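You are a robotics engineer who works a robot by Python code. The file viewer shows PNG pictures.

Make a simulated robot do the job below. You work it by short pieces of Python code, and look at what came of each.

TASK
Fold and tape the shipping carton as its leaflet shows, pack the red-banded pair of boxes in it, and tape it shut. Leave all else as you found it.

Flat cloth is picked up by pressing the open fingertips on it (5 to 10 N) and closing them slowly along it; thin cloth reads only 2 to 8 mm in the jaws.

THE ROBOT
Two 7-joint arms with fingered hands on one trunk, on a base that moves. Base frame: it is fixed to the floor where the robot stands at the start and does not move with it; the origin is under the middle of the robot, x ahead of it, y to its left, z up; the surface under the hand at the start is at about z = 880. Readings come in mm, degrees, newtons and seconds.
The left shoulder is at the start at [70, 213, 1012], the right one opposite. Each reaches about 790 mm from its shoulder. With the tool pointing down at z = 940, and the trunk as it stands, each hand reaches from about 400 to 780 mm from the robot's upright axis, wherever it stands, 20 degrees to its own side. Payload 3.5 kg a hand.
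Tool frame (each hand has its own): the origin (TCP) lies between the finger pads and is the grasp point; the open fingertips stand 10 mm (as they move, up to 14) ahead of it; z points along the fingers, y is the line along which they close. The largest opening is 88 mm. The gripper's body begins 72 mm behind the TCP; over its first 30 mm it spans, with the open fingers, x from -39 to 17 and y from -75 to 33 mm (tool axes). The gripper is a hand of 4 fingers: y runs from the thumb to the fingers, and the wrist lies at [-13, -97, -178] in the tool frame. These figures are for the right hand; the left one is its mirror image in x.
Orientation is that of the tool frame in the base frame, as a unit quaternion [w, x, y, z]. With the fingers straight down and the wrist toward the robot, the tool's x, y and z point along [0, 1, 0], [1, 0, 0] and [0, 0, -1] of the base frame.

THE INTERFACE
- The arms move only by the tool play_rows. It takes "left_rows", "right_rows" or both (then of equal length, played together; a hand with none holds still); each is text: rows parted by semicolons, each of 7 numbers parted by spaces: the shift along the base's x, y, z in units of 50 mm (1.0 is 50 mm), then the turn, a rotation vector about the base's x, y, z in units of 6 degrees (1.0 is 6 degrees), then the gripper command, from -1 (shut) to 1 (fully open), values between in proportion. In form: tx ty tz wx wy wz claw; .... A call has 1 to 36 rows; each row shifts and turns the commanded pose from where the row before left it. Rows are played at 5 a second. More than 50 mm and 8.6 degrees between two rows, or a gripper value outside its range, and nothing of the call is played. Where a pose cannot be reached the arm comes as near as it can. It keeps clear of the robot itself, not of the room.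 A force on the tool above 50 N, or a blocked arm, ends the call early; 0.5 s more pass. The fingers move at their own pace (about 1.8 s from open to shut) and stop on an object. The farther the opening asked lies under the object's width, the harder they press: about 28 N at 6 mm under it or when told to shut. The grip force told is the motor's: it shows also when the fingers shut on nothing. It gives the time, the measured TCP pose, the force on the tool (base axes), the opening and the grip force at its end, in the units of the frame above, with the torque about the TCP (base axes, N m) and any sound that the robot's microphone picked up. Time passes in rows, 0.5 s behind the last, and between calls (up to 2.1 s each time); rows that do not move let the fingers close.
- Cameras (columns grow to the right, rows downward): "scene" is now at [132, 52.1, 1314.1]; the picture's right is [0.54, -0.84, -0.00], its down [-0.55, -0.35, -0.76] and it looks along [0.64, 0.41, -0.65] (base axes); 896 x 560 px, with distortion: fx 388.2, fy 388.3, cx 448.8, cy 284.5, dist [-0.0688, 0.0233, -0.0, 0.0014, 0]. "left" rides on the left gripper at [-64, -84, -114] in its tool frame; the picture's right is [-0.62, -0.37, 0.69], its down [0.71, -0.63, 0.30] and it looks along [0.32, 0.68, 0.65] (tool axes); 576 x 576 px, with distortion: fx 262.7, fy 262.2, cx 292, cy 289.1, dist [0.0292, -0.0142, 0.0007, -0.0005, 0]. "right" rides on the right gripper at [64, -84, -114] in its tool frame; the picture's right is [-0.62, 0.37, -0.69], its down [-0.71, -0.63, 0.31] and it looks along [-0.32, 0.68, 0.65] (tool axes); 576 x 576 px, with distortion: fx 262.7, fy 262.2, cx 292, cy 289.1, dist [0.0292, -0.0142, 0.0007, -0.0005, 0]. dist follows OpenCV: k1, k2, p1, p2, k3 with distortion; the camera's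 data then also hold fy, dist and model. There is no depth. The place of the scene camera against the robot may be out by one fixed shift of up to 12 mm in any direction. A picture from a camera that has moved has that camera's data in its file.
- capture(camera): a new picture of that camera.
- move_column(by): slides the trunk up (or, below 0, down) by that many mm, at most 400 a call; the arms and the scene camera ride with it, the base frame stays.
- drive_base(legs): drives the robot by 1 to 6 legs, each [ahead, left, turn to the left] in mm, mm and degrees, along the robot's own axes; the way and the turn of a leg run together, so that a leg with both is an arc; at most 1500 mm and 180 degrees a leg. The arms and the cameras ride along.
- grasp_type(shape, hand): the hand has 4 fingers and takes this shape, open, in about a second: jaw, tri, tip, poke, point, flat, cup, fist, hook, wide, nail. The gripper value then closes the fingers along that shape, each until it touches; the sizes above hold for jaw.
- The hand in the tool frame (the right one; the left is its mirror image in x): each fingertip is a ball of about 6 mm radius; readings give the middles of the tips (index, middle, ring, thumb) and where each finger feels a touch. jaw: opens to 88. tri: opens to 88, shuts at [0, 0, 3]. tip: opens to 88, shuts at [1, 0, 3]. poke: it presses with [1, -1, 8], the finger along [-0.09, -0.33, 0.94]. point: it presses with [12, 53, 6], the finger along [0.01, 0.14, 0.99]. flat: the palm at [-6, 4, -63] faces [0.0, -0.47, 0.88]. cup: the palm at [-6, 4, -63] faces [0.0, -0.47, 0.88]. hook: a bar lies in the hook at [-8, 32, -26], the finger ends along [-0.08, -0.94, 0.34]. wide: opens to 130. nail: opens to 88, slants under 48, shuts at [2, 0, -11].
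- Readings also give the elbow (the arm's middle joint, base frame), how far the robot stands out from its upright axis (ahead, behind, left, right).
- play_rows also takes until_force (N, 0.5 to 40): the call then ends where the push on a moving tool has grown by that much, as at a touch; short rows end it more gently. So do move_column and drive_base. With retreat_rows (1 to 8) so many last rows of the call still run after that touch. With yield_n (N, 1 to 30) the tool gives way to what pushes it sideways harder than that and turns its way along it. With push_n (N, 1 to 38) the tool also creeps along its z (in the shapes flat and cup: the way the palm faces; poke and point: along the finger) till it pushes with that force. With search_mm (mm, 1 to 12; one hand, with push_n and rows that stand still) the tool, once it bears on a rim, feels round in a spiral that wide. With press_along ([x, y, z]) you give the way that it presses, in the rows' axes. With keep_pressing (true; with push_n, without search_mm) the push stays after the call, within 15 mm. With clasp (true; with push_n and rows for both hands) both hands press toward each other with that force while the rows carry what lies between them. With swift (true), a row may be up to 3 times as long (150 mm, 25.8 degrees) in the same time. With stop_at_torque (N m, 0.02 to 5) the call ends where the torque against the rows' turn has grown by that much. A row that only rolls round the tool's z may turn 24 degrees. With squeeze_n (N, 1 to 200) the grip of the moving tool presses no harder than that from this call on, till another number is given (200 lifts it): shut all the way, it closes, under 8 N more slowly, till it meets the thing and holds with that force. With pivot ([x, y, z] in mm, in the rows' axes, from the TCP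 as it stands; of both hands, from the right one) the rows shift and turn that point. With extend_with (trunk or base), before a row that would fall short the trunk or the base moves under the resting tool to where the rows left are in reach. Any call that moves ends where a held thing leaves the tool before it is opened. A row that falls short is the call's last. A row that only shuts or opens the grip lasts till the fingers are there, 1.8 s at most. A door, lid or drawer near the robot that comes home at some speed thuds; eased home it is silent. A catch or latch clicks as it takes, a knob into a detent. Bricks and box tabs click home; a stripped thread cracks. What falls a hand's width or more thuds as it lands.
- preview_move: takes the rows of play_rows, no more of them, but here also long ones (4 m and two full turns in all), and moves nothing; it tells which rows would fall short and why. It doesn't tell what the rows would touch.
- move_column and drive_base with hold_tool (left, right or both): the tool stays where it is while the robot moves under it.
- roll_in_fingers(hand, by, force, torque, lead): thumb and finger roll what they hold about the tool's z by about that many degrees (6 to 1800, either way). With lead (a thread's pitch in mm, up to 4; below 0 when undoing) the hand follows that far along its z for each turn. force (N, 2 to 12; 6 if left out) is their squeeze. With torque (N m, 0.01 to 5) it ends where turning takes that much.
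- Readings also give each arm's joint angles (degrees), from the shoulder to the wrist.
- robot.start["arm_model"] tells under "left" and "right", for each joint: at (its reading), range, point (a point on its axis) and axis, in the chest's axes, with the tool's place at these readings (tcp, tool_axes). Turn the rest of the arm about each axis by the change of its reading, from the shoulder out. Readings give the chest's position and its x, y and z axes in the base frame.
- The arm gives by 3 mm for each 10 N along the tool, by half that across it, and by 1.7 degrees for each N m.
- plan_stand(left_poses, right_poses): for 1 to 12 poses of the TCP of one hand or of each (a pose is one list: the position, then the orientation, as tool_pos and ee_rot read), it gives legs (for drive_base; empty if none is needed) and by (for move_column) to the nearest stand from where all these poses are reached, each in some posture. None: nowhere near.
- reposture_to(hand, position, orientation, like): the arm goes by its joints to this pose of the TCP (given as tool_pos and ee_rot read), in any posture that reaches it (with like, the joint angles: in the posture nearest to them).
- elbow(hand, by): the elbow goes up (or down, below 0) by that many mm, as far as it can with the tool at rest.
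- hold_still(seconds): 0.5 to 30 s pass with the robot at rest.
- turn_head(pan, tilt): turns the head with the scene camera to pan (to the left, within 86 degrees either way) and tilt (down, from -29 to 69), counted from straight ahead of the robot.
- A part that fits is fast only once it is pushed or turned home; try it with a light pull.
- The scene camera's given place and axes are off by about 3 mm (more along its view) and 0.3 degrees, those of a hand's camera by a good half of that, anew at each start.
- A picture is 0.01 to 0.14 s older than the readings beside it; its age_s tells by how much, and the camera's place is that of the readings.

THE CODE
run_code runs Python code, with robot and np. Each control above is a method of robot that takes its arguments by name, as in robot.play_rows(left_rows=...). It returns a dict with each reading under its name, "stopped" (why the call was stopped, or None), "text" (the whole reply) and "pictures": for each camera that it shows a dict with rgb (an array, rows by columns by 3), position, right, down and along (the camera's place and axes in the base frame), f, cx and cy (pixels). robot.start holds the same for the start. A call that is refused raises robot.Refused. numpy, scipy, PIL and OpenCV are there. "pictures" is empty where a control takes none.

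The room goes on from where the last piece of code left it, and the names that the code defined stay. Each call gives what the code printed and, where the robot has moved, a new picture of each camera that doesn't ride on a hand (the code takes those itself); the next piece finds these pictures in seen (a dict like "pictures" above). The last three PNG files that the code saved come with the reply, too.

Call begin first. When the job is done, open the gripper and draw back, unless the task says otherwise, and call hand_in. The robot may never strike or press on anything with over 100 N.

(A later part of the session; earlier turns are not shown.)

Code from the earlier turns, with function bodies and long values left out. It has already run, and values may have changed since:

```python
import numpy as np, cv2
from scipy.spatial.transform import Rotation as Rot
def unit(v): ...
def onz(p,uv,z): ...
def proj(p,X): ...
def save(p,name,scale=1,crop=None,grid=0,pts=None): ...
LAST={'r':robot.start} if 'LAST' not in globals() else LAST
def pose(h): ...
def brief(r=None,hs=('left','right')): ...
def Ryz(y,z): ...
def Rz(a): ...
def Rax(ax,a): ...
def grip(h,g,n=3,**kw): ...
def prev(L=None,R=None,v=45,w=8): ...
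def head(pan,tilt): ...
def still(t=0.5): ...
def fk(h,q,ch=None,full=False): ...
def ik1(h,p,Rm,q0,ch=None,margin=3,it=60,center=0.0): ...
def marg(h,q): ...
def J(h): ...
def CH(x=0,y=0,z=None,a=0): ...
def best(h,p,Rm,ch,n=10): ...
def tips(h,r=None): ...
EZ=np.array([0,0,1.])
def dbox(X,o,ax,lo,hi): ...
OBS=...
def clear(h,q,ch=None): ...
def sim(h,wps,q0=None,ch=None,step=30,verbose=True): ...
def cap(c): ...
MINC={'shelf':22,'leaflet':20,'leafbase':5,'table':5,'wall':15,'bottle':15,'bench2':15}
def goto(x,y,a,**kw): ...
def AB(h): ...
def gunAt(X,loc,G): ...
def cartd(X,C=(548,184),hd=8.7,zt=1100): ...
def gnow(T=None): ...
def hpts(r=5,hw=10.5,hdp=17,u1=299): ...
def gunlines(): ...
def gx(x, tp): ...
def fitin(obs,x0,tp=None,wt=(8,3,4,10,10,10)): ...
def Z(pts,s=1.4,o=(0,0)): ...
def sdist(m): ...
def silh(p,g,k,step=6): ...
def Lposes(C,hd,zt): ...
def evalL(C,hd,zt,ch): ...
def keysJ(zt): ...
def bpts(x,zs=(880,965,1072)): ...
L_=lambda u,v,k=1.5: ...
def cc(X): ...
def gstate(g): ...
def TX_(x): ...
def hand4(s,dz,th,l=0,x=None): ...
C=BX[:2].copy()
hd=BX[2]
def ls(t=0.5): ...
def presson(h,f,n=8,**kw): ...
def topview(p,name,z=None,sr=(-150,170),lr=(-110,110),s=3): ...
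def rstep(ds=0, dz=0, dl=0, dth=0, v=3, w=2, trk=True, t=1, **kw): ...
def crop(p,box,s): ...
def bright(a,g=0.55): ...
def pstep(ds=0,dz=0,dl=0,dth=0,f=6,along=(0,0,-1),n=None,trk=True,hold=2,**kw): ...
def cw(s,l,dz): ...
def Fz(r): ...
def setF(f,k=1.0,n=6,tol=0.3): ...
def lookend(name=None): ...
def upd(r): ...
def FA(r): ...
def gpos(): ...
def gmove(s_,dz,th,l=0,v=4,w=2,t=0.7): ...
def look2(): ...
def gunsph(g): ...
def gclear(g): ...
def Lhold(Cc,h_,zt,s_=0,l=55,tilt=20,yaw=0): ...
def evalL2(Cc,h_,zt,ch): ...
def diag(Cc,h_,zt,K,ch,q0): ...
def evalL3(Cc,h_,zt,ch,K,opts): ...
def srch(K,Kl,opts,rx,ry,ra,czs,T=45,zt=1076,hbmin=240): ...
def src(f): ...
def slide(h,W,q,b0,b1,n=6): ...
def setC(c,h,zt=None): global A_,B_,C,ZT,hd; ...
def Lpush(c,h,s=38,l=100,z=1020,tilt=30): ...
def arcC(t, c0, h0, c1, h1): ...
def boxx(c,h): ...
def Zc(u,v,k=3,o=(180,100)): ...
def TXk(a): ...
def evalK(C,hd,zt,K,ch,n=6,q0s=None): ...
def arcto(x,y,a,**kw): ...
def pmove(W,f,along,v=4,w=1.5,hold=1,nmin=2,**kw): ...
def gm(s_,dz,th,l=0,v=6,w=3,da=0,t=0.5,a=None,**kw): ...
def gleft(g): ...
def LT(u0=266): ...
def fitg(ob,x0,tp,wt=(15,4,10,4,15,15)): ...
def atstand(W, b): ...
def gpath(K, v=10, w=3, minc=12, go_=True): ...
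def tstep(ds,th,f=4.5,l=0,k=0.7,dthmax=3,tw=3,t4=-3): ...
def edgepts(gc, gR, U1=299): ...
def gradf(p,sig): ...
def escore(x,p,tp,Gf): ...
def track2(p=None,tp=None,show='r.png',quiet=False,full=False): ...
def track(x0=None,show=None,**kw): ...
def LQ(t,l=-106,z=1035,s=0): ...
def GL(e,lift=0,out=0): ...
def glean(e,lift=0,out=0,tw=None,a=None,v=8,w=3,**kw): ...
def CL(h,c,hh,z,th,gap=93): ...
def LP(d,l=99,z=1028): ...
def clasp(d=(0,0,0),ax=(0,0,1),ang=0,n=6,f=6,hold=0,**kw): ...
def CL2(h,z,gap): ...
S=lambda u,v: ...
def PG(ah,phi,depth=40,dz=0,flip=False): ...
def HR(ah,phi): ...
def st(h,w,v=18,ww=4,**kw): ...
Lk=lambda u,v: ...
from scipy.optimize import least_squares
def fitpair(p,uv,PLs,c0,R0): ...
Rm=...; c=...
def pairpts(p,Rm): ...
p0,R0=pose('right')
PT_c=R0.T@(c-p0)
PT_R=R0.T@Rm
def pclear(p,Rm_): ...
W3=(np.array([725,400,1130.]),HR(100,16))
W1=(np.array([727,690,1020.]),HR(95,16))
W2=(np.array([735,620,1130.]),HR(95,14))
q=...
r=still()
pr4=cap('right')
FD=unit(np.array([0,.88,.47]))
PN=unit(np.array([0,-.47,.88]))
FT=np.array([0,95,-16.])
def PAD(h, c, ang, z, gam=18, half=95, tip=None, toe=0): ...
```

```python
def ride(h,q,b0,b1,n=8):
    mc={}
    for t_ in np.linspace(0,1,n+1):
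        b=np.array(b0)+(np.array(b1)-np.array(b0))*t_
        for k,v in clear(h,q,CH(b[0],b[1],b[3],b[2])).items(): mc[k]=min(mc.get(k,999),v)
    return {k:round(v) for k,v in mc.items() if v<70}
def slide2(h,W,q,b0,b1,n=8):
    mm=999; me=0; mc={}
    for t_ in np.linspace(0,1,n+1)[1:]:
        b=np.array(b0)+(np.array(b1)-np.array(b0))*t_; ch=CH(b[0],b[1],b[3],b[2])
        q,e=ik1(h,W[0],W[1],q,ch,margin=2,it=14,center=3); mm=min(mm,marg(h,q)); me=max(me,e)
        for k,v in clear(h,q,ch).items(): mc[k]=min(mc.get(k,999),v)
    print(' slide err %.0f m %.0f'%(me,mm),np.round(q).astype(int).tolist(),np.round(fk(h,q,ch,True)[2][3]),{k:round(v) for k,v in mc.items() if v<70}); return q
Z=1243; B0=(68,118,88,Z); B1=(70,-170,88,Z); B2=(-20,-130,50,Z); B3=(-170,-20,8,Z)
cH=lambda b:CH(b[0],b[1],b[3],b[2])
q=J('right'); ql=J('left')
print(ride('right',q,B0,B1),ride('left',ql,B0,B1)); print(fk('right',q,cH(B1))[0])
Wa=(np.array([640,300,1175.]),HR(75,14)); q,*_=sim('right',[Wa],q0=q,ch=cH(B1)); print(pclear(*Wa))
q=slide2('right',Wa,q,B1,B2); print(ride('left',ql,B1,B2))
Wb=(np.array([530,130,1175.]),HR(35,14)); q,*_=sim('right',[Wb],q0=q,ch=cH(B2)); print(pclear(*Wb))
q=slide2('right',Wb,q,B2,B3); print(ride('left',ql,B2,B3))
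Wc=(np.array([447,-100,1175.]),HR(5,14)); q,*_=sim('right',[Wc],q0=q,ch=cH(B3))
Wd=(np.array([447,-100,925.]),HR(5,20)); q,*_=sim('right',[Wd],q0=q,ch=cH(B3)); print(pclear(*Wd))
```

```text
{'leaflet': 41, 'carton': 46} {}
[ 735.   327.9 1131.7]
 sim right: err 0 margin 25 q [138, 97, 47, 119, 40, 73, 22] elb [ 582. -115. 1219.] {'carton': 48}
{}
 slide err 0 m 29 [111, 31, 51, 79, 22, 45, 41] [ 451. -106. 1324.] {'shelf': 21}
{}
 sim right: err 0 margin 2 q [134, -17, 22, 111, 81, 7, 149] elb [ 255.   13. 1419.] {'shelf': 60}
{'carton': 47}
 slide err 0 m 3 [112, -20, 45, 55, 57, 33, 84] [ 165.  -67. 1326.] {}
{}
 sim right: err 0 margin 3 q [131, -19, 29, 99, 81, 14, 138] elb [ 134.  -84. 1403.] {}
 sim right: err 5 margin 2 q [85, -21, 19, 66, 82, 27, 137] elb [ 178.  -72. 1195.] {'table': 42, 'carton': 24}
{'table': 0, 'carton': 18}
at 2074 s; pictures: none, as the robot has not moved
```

```python
for B in [(-170,100,8,Z),(-200,150,0,Z),(-150,150,-20,Z),(-220,100,-15,Z),(-250,50,0,Z),(-100,100,-35,Z),(-200,200,-15,Z)]:
    print(B); 
    for W in (Wc,Wd): print('   ',best('right',*W,cH(B),n=10))
```

```text
(-170, 100, 8, 1243)
    m12 q[135, -7, 17, 115, 72, 27, 141] elb[ 144.  -27. 1431.]
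    m20 q[71, 37, 57, 93, -32, 95, 2] elb[ 177. -229. 1147.]
(-200, 150, 0, 1243)
    m22 q[71, 45, 109, 106, 10, 93, -7] elb[  87. -253. 1178.]
    m37 q[61, 32, 73, 77, -42, 78, -21] elb[  95. -197. 1106.]
(-150, 150, -20, 1243)
    m25 q[78, 21, 94, 98, -16, 90, -26] elb[  77. -244. 1185.]
    m33 q[62, 10, 69, 69, -35, 74, -19] elb[  72. -187. 1097.]
(-220, 100, -15, 1243)
    m31 q[74, 8, 96, 76, -45, 83, -55] elb[  63. -209. 1166.]
    m23 q[63, 0, 75, 49, -14, 68, -3] elb[  47. -165. 1101.]
(-250, 50, 0, 1243)
    m21 q[80, 21, 88, 81, -46, 94, -47] elb[  99. -243. 1191.]
    m36 q[64, 13, 78, 57, -7, 78, 6] elb[  80. -201. 1110.]
(-100, 100, -35, 1243)
    m21 q[80, -2, 85, 92, -34, 93, -38] elb[  93. -247. 1191.]
    m14 q[62, -9, 62, 65, -31, 76, -16] elb[  76. -195. 1095.]
(-200, 200, -15, 1243)
    m38 q[66, 22, 109, 87, -43, 76, -63] elb[  42. -175. 1136.]
    m39 q[58, 16, 83, 60, -30, 61, -22] elb[  33. -141. 1086.]
at 2074 s; pictures: none, as the robot has not moved
```

```python
head(-60,42)
r=st('right',(np.array([733,620,1175.]),HR(95,14)),v=10)
r=goto(66,-150,88); r=still(); brief(r,('right',)); print(r['right_mean force'],r['robot x, y, heading'],r['right_elbow'])
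pr4=cap('right'); save(pr4,'/tmp/b.png',scale=1.2)
B1=tuple(r['robot x, y, heading'])+(Z,)
for B2 in [(-120,-60,50,Z),(-100,0,45,Z),(-150,0,60,Z)]:
    q=slide2('right',pose('right'),J('right'),B1,B2); print(ride('left',J('left'),B1,B2))
```

```text
[ 734.  619. 1175.] elb [ 576.  151. 1208.] F [0.9, 0.0, -3.3] {} [126, 102, 58, 93, 12, 25, -11] None
   > right_touch: [[6.1, 7.0, 2.5], [-9.7, 7.2, 3.4], [-23.5, 5.2, 0.2], [-0.1, -7.8, 2.8]]
   > stops so far: 2
base [70.9, -141.1, 88.2] None
 R pos [ 729.9  359.  1175.7] y [1.0, 0.09, -0.0] z [-0.09, 0.97, -0.24] F [-0.4, -0.3, -4.5] T [-0.07, -0.02, -0.02] w 9.0 g 25.4 J [126, 102, 58, 92, 12, 24, -11]
[0.05, -0.03, -3.58] [70.9, -141.1, 88.2] [575.6, -110.5, 1210.7]
 slide err 56 m 17 [90, 32, 73, 24, 0, -16, 6] [ 359.  -27. 1233.] {}
{}
 slide err 27 m 14 [90, 30, 74, 24, 0, -19, 4] [ 376.    2. 1234.] {}
{}
 slide err 36 m 7 [86, 43, 77, 9, 0, -31, 2] [ 343.   63. 1223.] {}
{}
at 2080 s; pictures: scene, b.png
```

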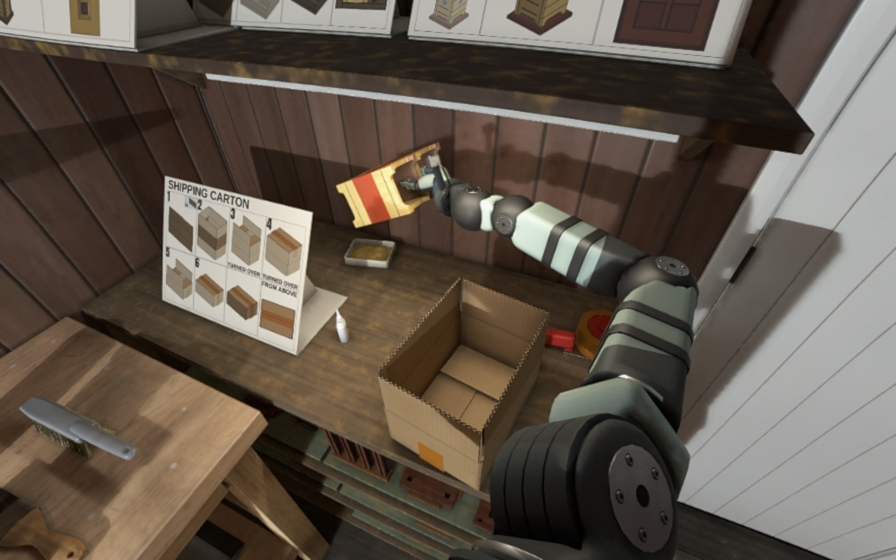

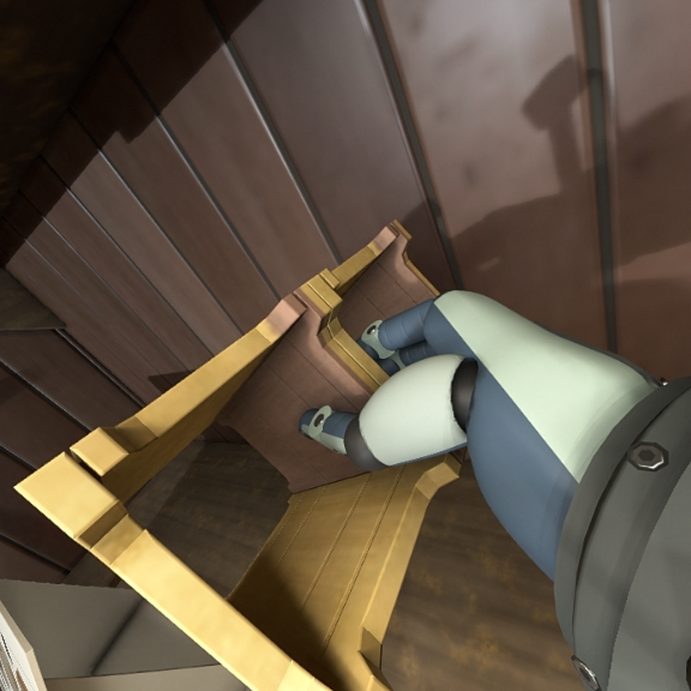

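```python
ps=cap('scene')
def fitpair2(obs,c0,R0):
    def res(x):
        Rm=Rot.from_rotvec(x[3:]).as_matrix()@R0
        return np.concatenate([np.ravel(proj(p,c0+x[:3]+Rm@np.array(m,float)))[:2]-np.array(uv) for p,m,uv in obs])
    s=least_squares(res,np.zeros(6),x_scale=[10]*3+[.1]*3,loss='soft_l1'); Rm=Rot.from_rotvec(s.x[3:]).as_matrix()@R0; c=c0+s.x[:3]
    cs=np.array([c+Rm@np.array([i*88,j*70,k*44]) for i in(-1,1) for j in(-1,1) for k in(-1,1)])
    print('c',np.round(c,1),'ypr',np.round(Rot.from_matrix(Rm).as_euler('ZYX',degrees=True),1),'zmin',cs[:,2].min().round(),'res',np.round(s.fun).astype(int).tolist()); return c,Rm
p0,R0=pose('right')
obs=[(pr4,(-88,-70,44),np.array((13,487))/1.2),(pr4,(88,-70,44),np.array((394,220))/1.2),(pr4,(0,-70,44),np.array((316,277))/1.2),(ps,(-88,70,44),(336,187)),(ps,(-88,70,-44),(353,226)),(ps,(88,-70,44),(437,143)),(ps,(-88,-70,44),(394,167))]
c,Rm=fitpair2(obs,p0+R0@PT_c,R0@PT_R); print('tips in pair',np.round((tips('right')-c)@Rm)); print(LAST['r']['right_touch'])
save(ps,'/tmp/a.png',scale=5,crop=(310,120,500,260))
```

```text
c [ 721.9  376.7 1168. ] ypr [  5.2   7.8 -26.6] zmin 1086.0 res [0, 0, 0, 1, -1, 0, 2, -4, 5, 0, 2, -5, 1, -7]
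tips in pair [[ 16. -18.   6.]
 [ 16. -16.  -8.]
 [ 17. -16. -22.]
 [ -6. -17.  -1.]]
[[5.7, 8.7, 3.5], [-8.8, 7.2, 3.6], [-23.1, 5.3, 0.3], [-0.2, -8.2, 1.4]]
at 2080 s; pictures: a.png
```

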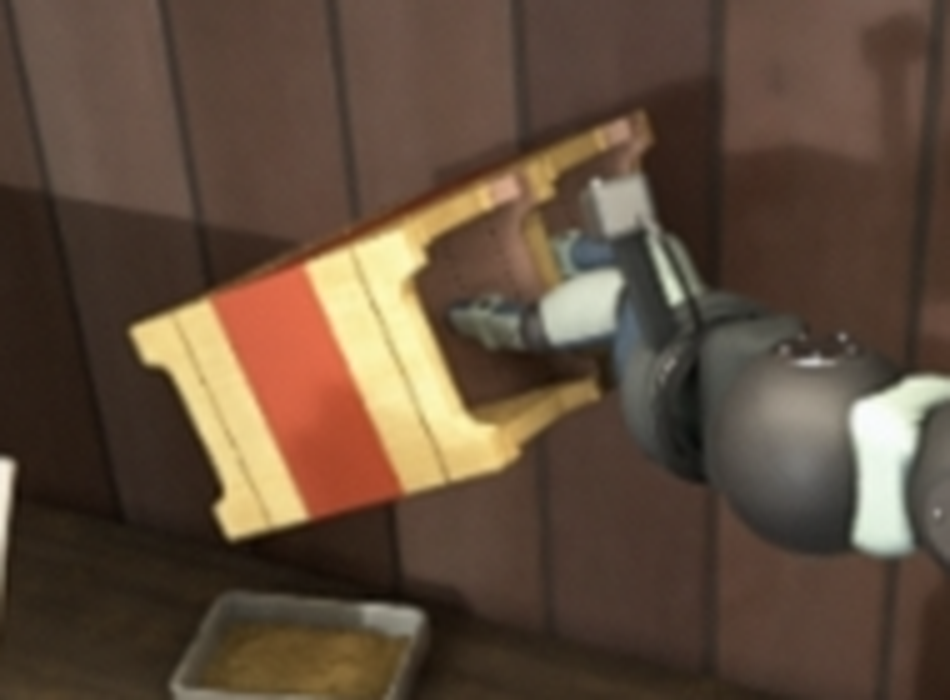

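```python
PT_c=R0.T@(c-p0); PT_R=R0.T@Rm
r=st('right',(np.array([715,350,1195.]),HR(95,2)),v=8,ww=1.5)
def trial(seq,B):
    q=J('right'); W=pose('right')
    for s_ in seq:
        if len(s_)==4:
            q=slide2('right',W,q,B,s_); print('   L',ride('left',J('left'),B,s_)); B=s_
        else:
            W=s_; q,*_=sim('right',[W],q0=q,ch=cH(B)); print('   pair',pclear(*W))
HP=lambda x,y,z,ah,phi:(np.array([x,y,z],float),HR(ah,phi))
trial([HP(640,290,1195,95,2),(-50,-80,60,Z),HP(560,180,1195,70,2),(-150,50,30,Z),HP(500,30,1195,35,2),(-200,180,-10,Z),HP(447,-100,1195,5,2),HP(447,-100,950,5,2)],B1)
```

```text
[ 714.  351. 1195.] elb [ 572. -126. 1196.] F [-0.3, -0.3, -4.5] {} [125, 105, 52, 98, -5, 26, -11] None
 sim right: err 0 margin 21 q [118, 119, 61, 123, -5, 37, -17] elb [ 553. -191. 1172.] {'carton': 56}
   pair {}
 slide err 0 m 24 [110, 71, 50, 90, -16, 20, 6] [ 463. -162. 1267.] {'carton': 58}
   L {}
 sim right: err 0 margin 15 q [108, 82, 45, 129, -54, 67, -35] elb [ 452. -217. 1243.] {'carton': 39}
   pair {'carton': 62}
 slide err 0 m 17 [105, 55, 56, 100, -16, 39, 7] [ 291. -208. 1277.] {'carton': 52}
   L {}
 sim right: err 0 margin 17 q [132, 47, 10, 127, -58, 91, -7] elb [ 271. -198. 1359.] {'carton': 70}
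   pair {'carton': 43}
 slide err 0 m 22 [81, 26, 91, 84, -11, 50, -12] [  82. -192. 1199.] {}
   L {}
 sim right: err 0 margin 32 q [88, 34, 77, 95, -27, 83, -15] elb [  62. -226. 1226.] {}
   pair {'carton': 68}
 sim right: err 0 margin 32 q [69, 16, 51, 61, -38, 75, 9] elb [  80. -145. 1121.] {'table': 41, 'carton': 44}
   pair {'table': 0, 'carton': 4}
at 2082 s; pictures: scene
```

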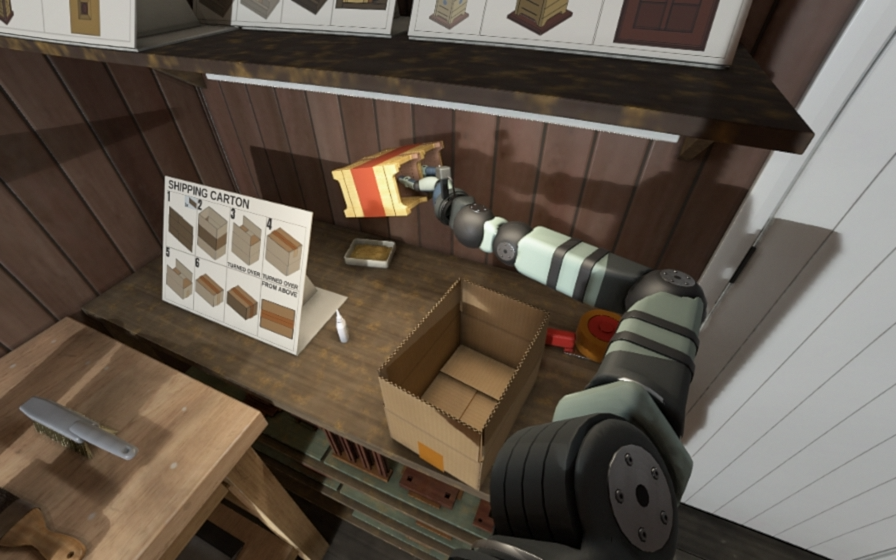

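```python
def stat():
    r=still(); print('  base',r['robot x, y, heading'],'tcp',r['right_tool_pos'],'F',r['right_mean force'],'w',r['right_width'],'elb',np.round(r['right_elbow']),np.round(J('right')).astype(int).tolist(),{k:round(v) for k,v in clear('right',J('right')).items() if v<60}); return r
st('right',HP(640,290,1195,95,2),v=10,ww=2)
r=arcto(-50,-80,60,hold_tool='right'); stat()
st('right',HP(560,180,1195,70,2),v=10,ww=2)
r=arcto(-150,30,30,hold_tool='right'); stat()
head(-25,42); save(cap('right'),'/tmp/b.png',scale=1.2)
```

```text
[ 642.  288. 1192.] elb [ 546. -190. 1166.] F [0.1, -1.0, -3.6] {} [122, 121, 59, 122, -4, 35, -18] None
base [-54.3, -87.4, 59.9] None
  base [-54.3, -87.5, 59.9] tcp [645.8, 284.9, 1192.0] F [-0.01, -0.04, -3.31] w 9.0 elb [ 461. -161. 1274.] [115, 69, 43, 89, -18, 20, 9] {}
  [ 560.  181. 1198.] elb [ 449. -219. 1254.] F [-0.7, 0.1, -3.5] {'carton': 46} [118, 81, 35, 129, -52, 67, -32] None
base [-149.6, 29.4, 29.4] None
  base [-149.6, 29.4, 29.4] tcp [560.7, 179.8, 1197.7] F [0.2, 0.32, -3.94] w 8.4 elb [ 298. -209. 1293.] [111, 51, 49, 100, -16, 42, 12] {}
at 2101 s; pictures: scene, b.png
```

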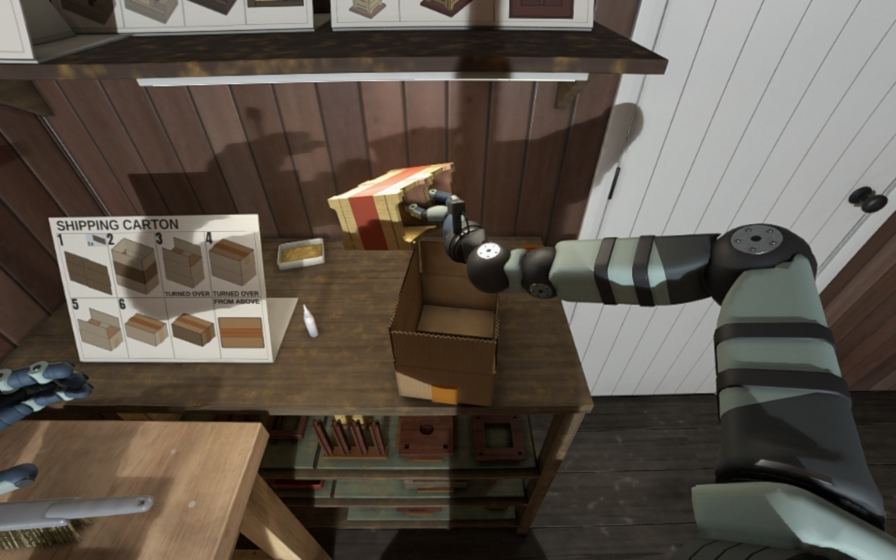

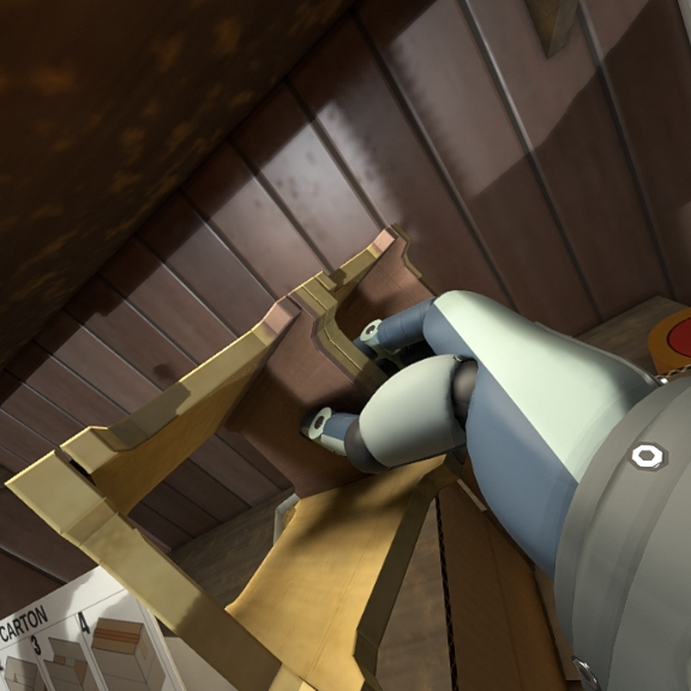

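```python
st('right',HP(510,50,1195,40,2),v=10,ww=2)
r=arcto(-215,95,-5,hold_tool='right'); stat()
st('right',HP(462,-100,1190,5,2),v=10,ww=2); stat()
head(-8,45); ps=cap('scene'); pr4=cap('right'); save(pr4,'/tmp/b.png',scale=1.2); save(ps,'/tmp/a.png',scale=3,crop=(330,120,730,420))
```

```text
[ 508.   50. 1192.] elb [ 272. -242. 1326.] F [1.2, -0.8, -3.5] {} [126, 56, 28, 126, -27, 86, 7] None
base [-214.3, 94.4, -4.7] None
  base [-214.3, 94.4, -4.7] tcp [507.6, 46.6, 1191.9] F [-0.09, -0.17, -3.79] w 8.5 elb [ 121. -218. 1227.] [88, 20, 81, 80, -8, 54, 0] {}
  [ 462. -100. 1191.] elb [ 102. -254. 1234.] F [0.4, -0.2, -3.8] {} [89, 28, 78, 92, -11, 92, 0] None
  base [-214.3, 94.3, -4.7] tcp [461.7, -100.2, 1191.2] F [-0.25, -0.24, -4.01] w 8.5 elb [ 102. -254. 1234.] [89, 28, 78, 92, -11, 92, 0] {}
at 2117 s; pictures: scene, b.png, a.png
```

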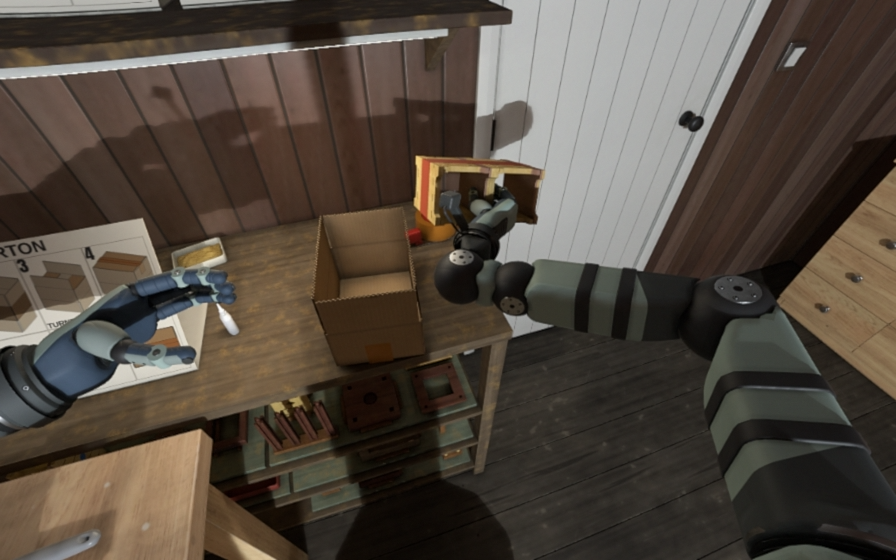

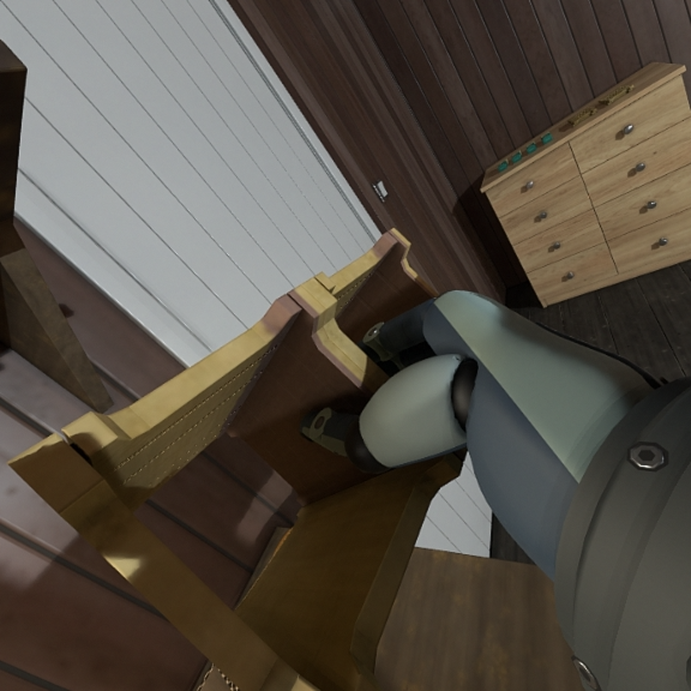

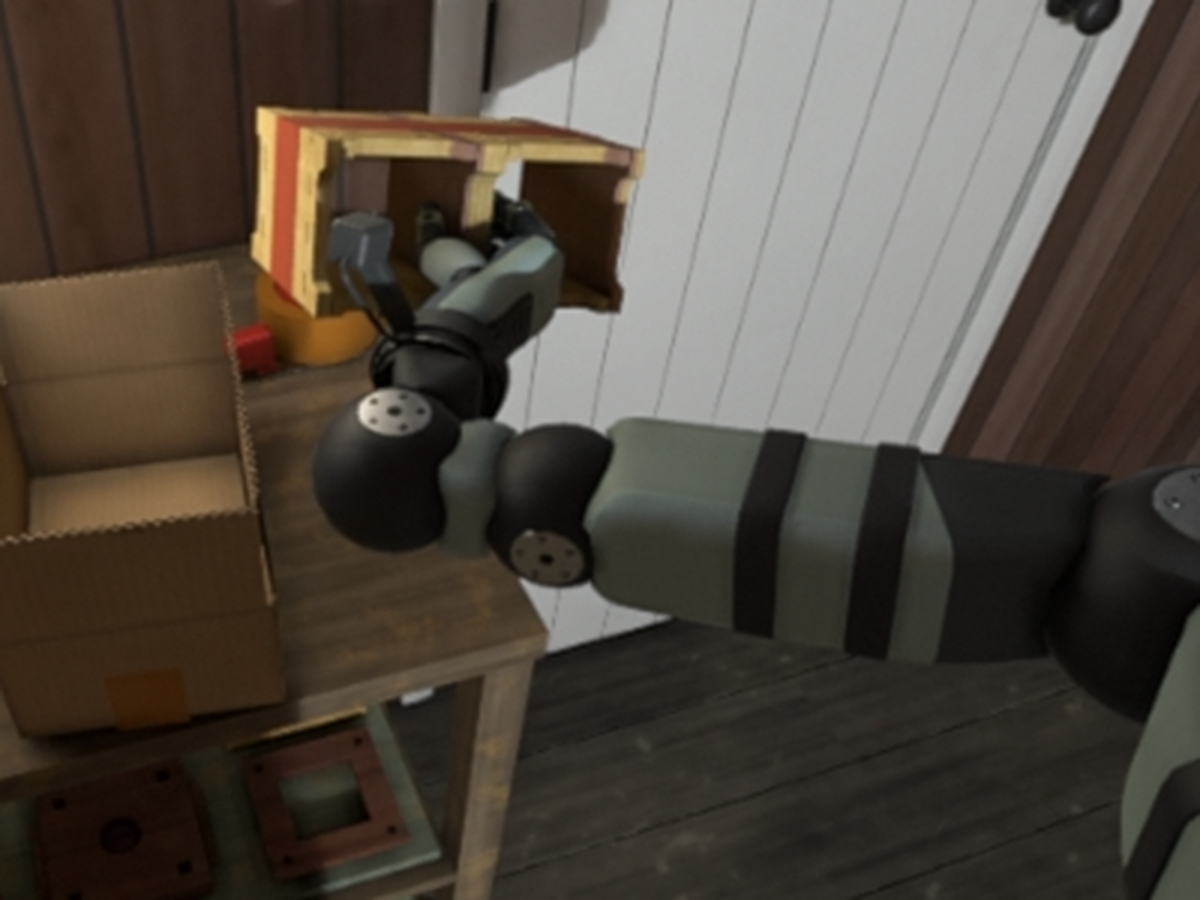

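```python
p0,R0=pose('right'); Zs=lambda u,v:np.array((330+u/3,120+v/3))
obs=[(pr4,(-88,-70,44),np.array((9,463))/1.2),(pr4,(88,-70,44),np.array((392,228))/1.2),(pr4,(0,-70,44),np.array((315,277))/1.2),(ps,(-88,70,44),Zs(257,108)),(ps,(-88,70,-44),Zs(252,255)),(ps,(88,-70,44),Zs(645,150)),(ps,(88,-70,-44),Zs(620,311)),(ps,(-88,-70,-44),Zs(314,315))]
c,Rm=fitpair2(obs,p0+R0@PT_c,R0@PT_R); print('tips in pair',np.round((tips('right')-c)@Rm)); PT_c=R0.T@(c-p0); PT_R=R0.T@Rm
print('corner',onz(ps,Zs(547,633),880),'edge',onz(ps,Zs(505,568),880))
print('carton near right',onz(ps,Zs(285,700),880),'flap near',onz(ps,Zs(255,510),1072),'far',onz(ps,Zs(218,262),1072))
```

```text
c [ 478.4  -92.1 1182.6] ypr [-85.1  10.3 -18.6] zmin 1104.0 res [0, 0, 6, 0, -1, 2, -1, -2, -1, 0, 3, -1, 2, 0, 3, 2]
tips in pair [[ 16. -18.  10.]
 [ 15. -14.  -4.]
 [ 17. -12. -17.]
 [ -6. -17.   2.]]
corner [ 398.2 -166.2  880. ] edge [ 462.8 -155.9  880. ]
carton near right [382.   23.1 880. ] flap near [ 373.    33.1 1072. ] far [ 615.7   20.8 1072. ]
at 2117 s; pictures: none, as the robot has not moved
```

```python
def HPair(cc_,yaw,nose):
    Rp=Rz(yaw)@Rax([1,0,0],nose); Rh=Rp@PT_R.T; return np.array(cc_,float)-Rh@PT_c,Rh
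W=HPair((480,-94,1150),-88,-18); st('right',W,v=10,ww=1.5)
W=HPair((480,-94,975),-88,-18); print(pclear(*W)); r=st('right',W,v=12,ww=1.5,until_force=2.5)
ps=cap('scene'); pr4=cap('right'); save(pr4,'/tmp/b.png',scale=1.2); save(ps,'/tmp/a.png',scale=3,crop=(330,150,730,450)); stat()
```

```text
[ 464.  -99. 1160.] elb [ 116. -232. 1246.] F [0.0, 0.0, -4.0] {} [93, 22, 63, 87, -11, 96, 6] None
{'table': 29, 'carton': 15}
  [461. -99. 985.] elb [ 116. -167. 1150.] F [-0.4, 0.1, -4.0] {'carton': 21} [74, 9, 49, 61, -16, 90, 20] None
  base [-214.3, 94.3, -4.7] tcp [461.4, -98.8, 984.7] F [-0.01, -0.17, -3.97] w 9.0 elb [ 116. -167. 1150.] [74, 9, 49, 61, -16, 90, 20] {'carton': 21}
at 2127 s; pictures: scene, b.png, a.png
```

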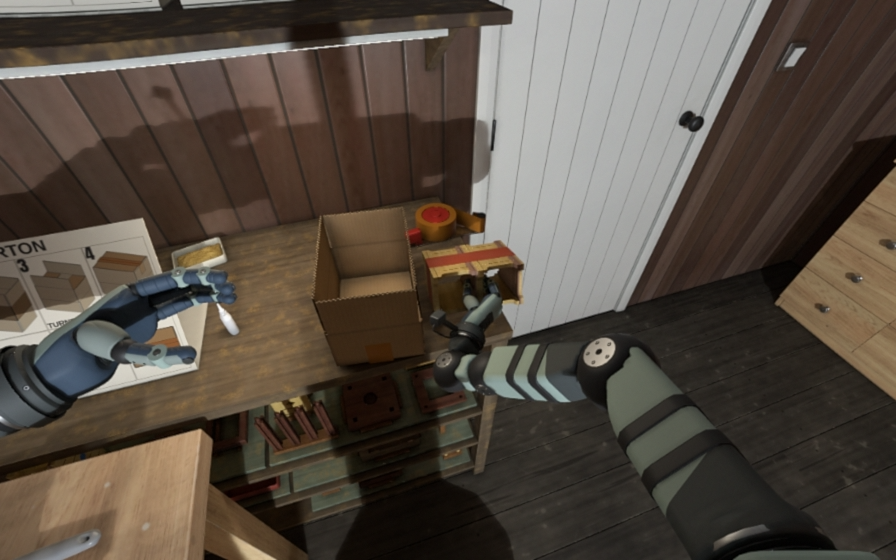

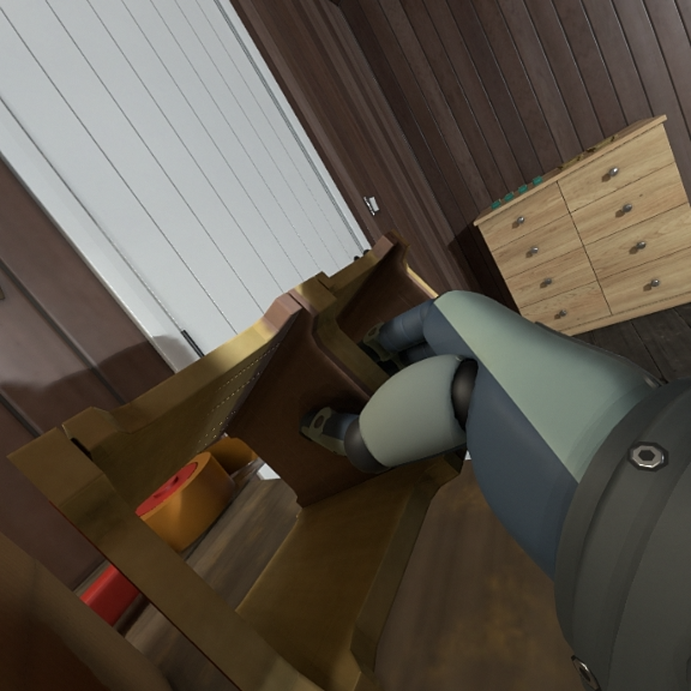

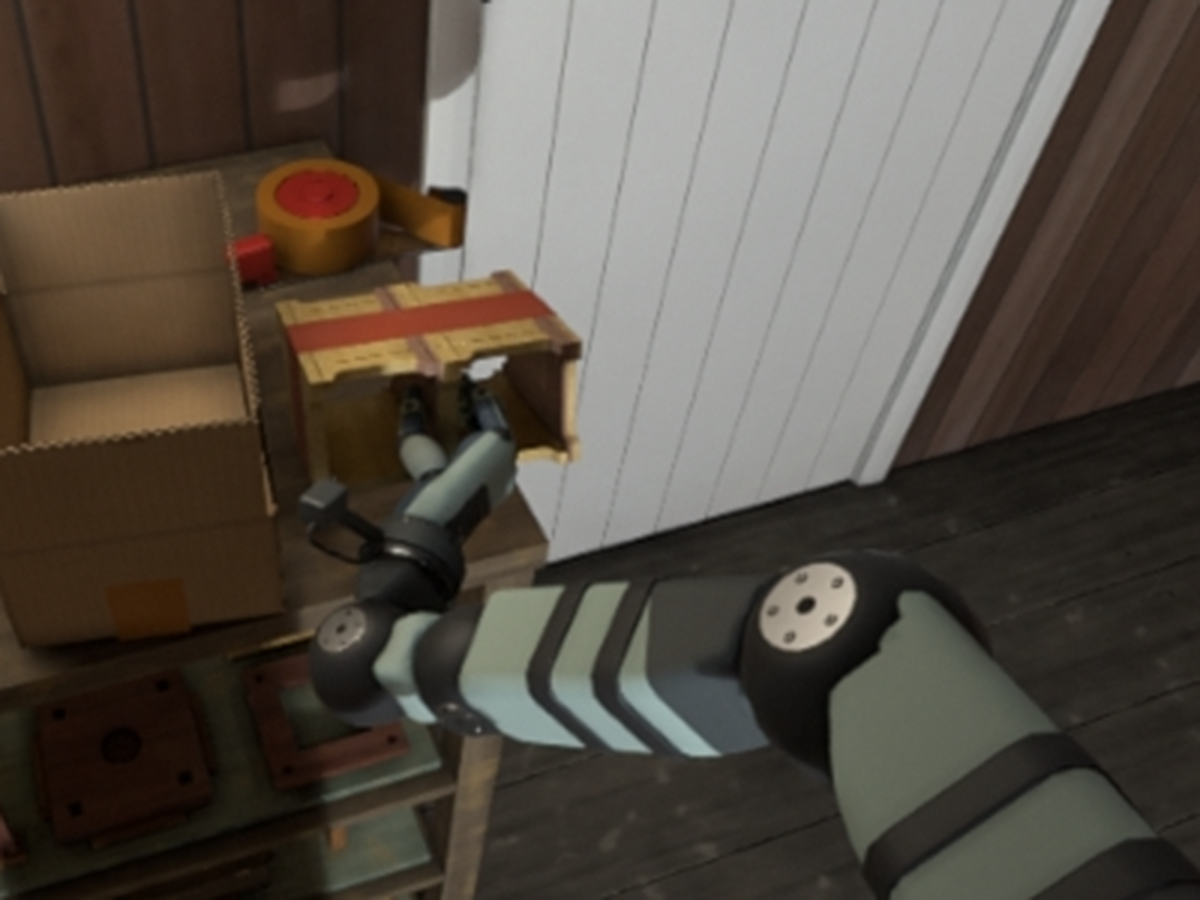

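```python
p0,R0=pose('right'); Rn=Rax([0,1,0],4)@R0
for z in (960,948,940,933,928):
    r=st('right',(np.array([460,-93,z],float),Rn),v=5,ww=1.2,until_force=5,check=False); r2=still(); print(r2['right_mean force'],r2['right_wrist_torque'])
    if r['stopped'] or r2['right_mean force'][2]>1: break
ps=cap('scene'); pr4=cap('right'); save(pr4,'/tmp/b.png',scale=1.2); save(ps,'/tmp/a.png',scale=3,crop=(330,150,730,450))
```

```text
[461. -93. 959.] elb [ 110. -163. 1136.] F [-0.1, 0.3, -3.0] {'table': 48, 'carton': 15} [71, 8, 52, 58, -14, 88, 18] None
[-0.79, -0.02, -2.12] [0.03, 0.0, 0.01]
  [459. -94. 948.] elb [ 108. -155. 1126.] F [-0.7, 0.2, -0.4] {'table': 41, 'carton': 17} [70, 7, 52, 56, -14, 87, 19] None
[-0.47, -0.44, -0.75] [0.04, -0.05, -0.04]
  [460. -94. 941.] elb [ 107. -153. 1120.] F [-1.6, 0.2, -1.2] {'table': 34, 'carton': 15} [68, 6, 52, 53, -14, 86, 20] None
[-1.15, -0.45, -1.16] [0.0, -0.13, -0.03]
  [460. -91. 934.] elb [ 104. -152. 1118.] F [-0.6, -0.1, -1.4] {'table': 27, 'carton': 17} [67, 6, 52, 52, -14, 84, 20] None
[-0.53, -0.81, -1.08] [0.02, -0.13, -0.04]
  [461. -93. 928.] elb [ 102. -146. 1108.] F [-0.2, -0.2, 0.9] {'table': 22, 'carton': 17} [66, 4, 51, 49, -14, 83, 21] None
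[-0.79, 1.24, 1.57] [0.06, -0.13, -0.03]
at 2135 s; pictures: scene, b.png, a.png
```

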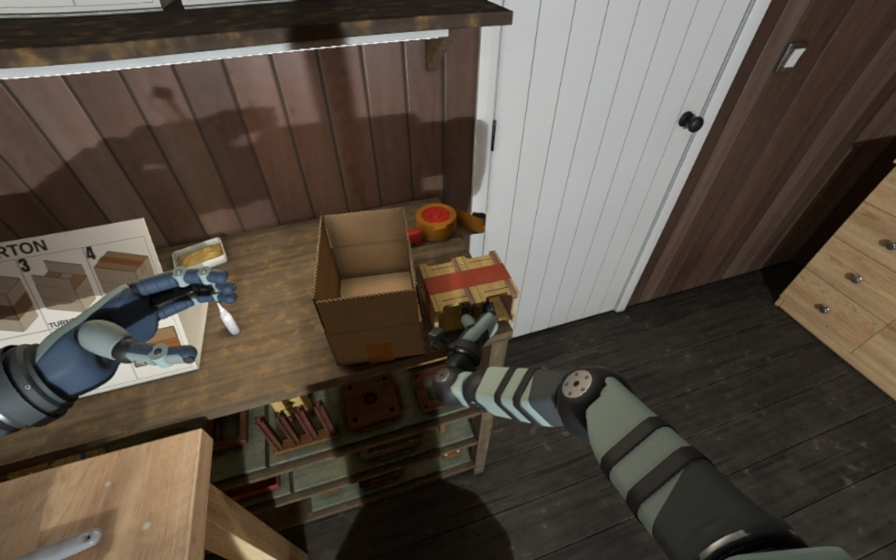

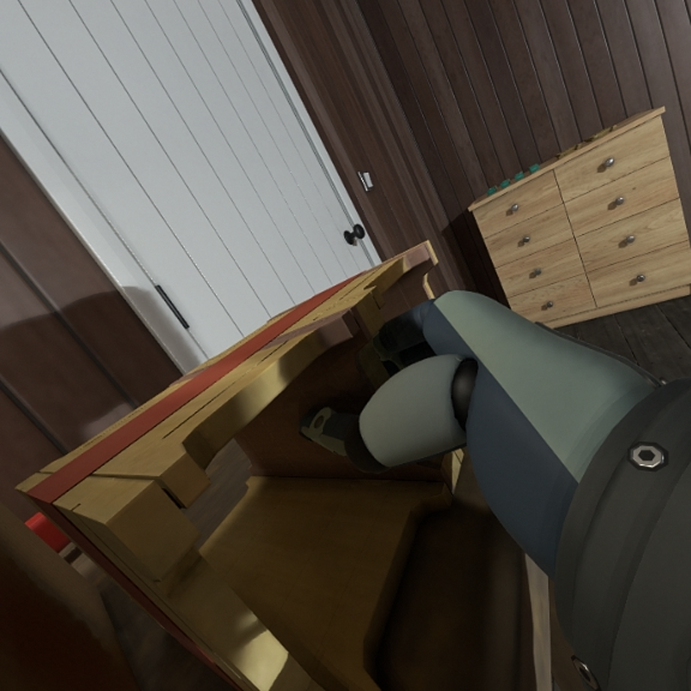

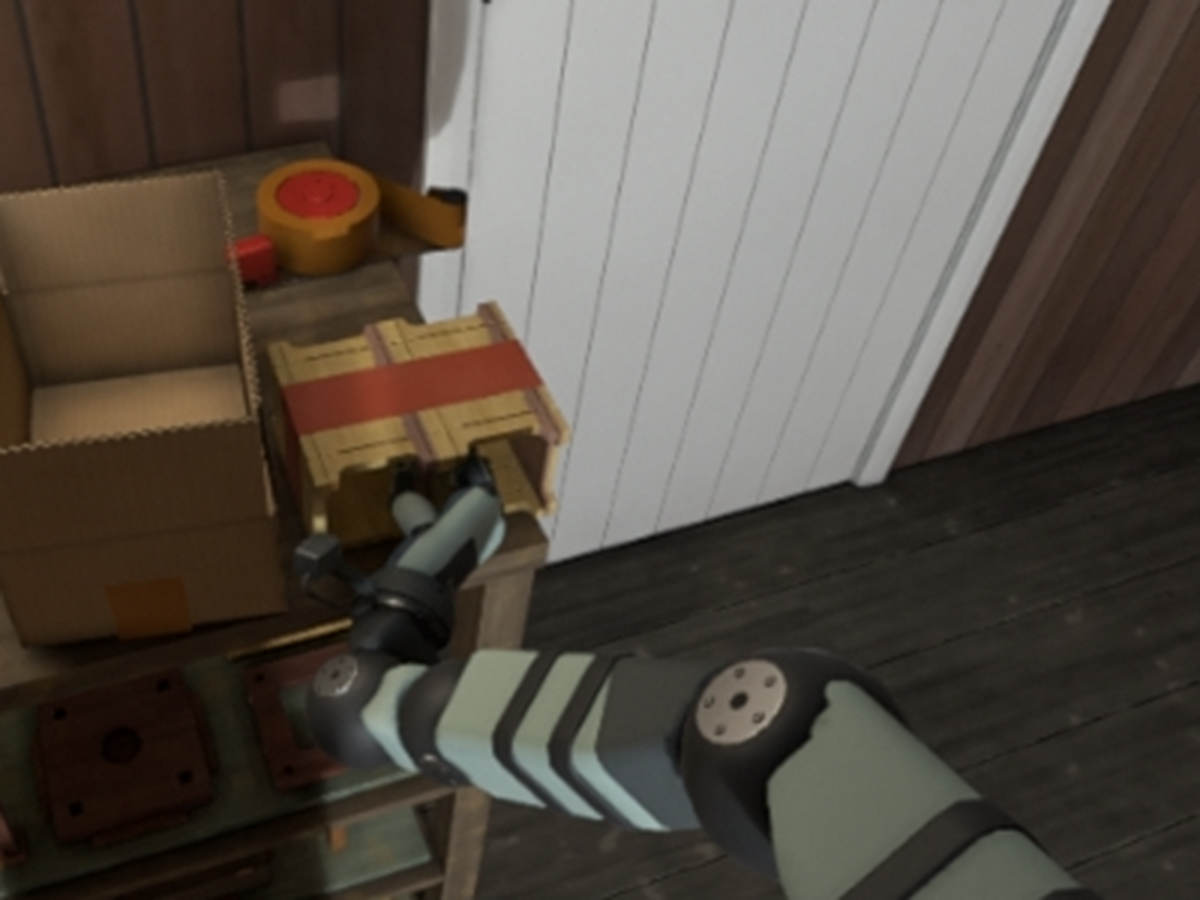

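```python
r=grip('right',-0.2,n=6); p0,R0=pose('right')
r=st('right',(p0+np.array([-95,-6,8]),R0),v=8,until_force=3,check=False)
r=st('right',(p0+np.array([-130,-60,80]),R0),v=15)
ps=cap('scene'); save(ps,'/tmp/a.png',scale=3,crop=(280,150,680,450))
```

```text
> left_mean force: [-0.05, 0.13, 0.0]
   > right_mean force: [-0.12, 0.08, 0.13]
   > stops so far: 2
 R pos [461.4 -93.2 927.5] y [0.05, -0.98, 0.18] z [0.99, 0.04, -0.1] F [0.1, 0.3, 1.0] T [-0.01, -0.03, -0.05] w 34.9 g 0.0 J [66, 4, 51, 49, -14, 84, 21]
  [ 367. -102.  934.] elb [ 111. -188. 1146.] F [-0.7, -0.1, -0.2] {} [75, 12, 39, 81, -19, 105, 24] None
  [ 330. -150. 1009.] elb [ 109. -237. 1230.] F [-0.1, 0.0, 0.2] {} [92, 21, 31, 106, -20, 112, 28] None
at 2144 s; pictures: scene, a.png
```

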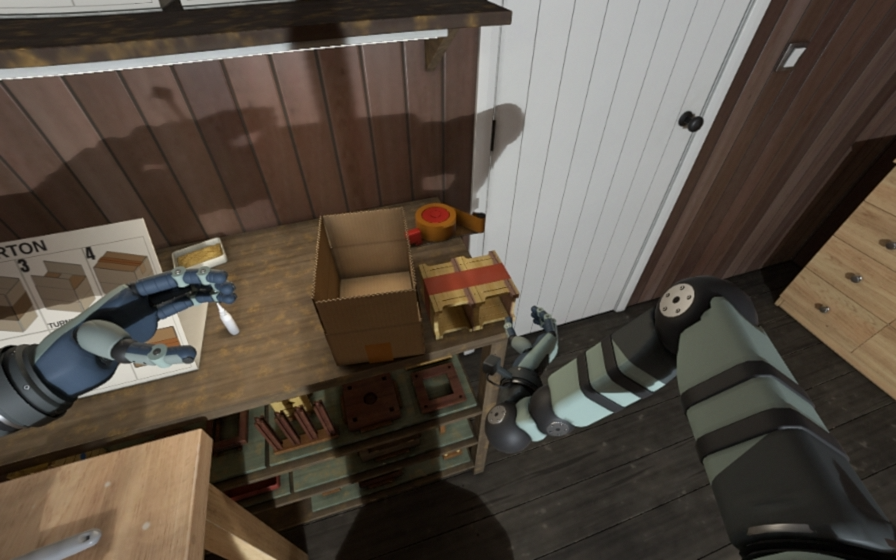

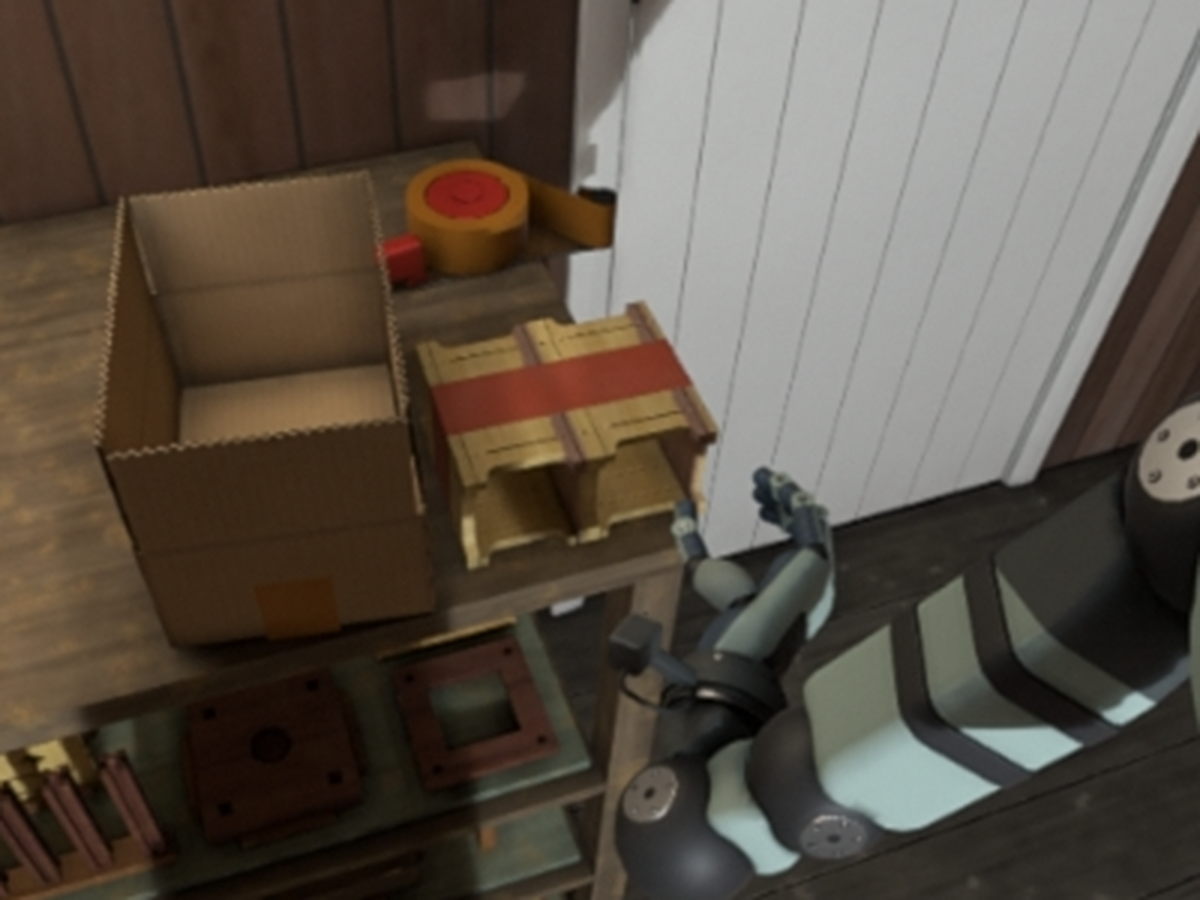

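```python
Zs=lambda u,v:np.array((280+u/3,150+v/3))
for nm,uv,z in [('NL',(97,443),1072),('FL',(124,197),1072),('FR',(370,172),1072),('NR',(405,418),1072),('bNL',(172,645),880),('bNR',(436,610),880)]: print(nm,np.round(onz(ps,Zs(*uv),z)))
obs=[(ps,(-88,70,44),Zs(417,345)),(ps,(88,70,44),Zs(645,303)),(ps,(88,-70,44),Zs(718,436)),(ps,(-88,-70,44),Zs(462,490)),(ps,(-88,-70,-44),Zs(468,571))]
pc,pR=fitpair2(obs,np.array([480,-90,924.]),Rz(-88))
OBS['pair']=(pc,list(pR.T),(-88,-70,-44),(88,70,44)); MINC['pair']=6
def FP(c,h,z=1040,l=86,tilt=0):
    a,b=AB(h); return np.r_[c,z]+b*l, Rax(a,-tilt)@Ryz(-b,-EZ)
B=(-150,0,0,Z)
print(ride('right',J('right'),tuple(LAST['r']['robot x, y, heading'])+(Z,),B),ride('left',J('left'),tuple(LAST['r']['robot x, y, heading'])+(Z,),B))
q=J('left'); print(fk('left',q,cH(B))[0])
for W in [(np.array([330,250,1230.]),Ryz(unit(np.array([1,-.5,0])),-EZ)),FP(C,hd,1120),FP(C,hd),FP((502,190),hd),FP((490,190),45),FP((472,190),95)]:
    q,*_=sim('left',[W],q0=q,ch=cH(B))
```

```text
NL [ 391.  198. 1072.]
FL [ 623.  187. 1072.]
FR [ 616.   19. 1072.]
NR [ 374.   33. 1072.]
bNL [390. 196. 880.]
bNR [381.  22. 880.]
c [490.4 -89.3 915.8] ypr [-87.2  -0.8   1.3] zmin 869.0 res [0, 0, 0, 0, 0, 0, 0, 0, 0, 0]
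{} {}
[ 220.1  164.8 1289.6]
 sim left: err 0 margin 9 q [139, 58, 73, 105, 72, -17, -63] elb [  41.  447. 1375.] {}
 sim left: err 19 margin 17 q [105, 15, 36, 24, 0, -87, -94] elb [ 204.  269. 1294.] {'shelf': 46}
 sim left: err 21 margin 7 q [91, 10, 37, 9, 2, -89, -100] elb [ 212.  245. 1226.] {'carton': 20}
 sim left: err 37 margin 7 q [90, 18, 38, 9, -4, -93, -102] elb [ 203.  288. 1222.] {'carton': 27}
 sim left: err 47 margin 2 q [91, 22, -16, 4, -82, -40, 12] elb [ 189.  328. 1221.] {'carton': 58}
 sim left: err 116 margin 2 q [98, -3, -68, 4, -82, -26, 90] elb [ 212.  224. 1272.] {'carton': 16}
at 2144 s; pictures: none, as the robot has not moved
```

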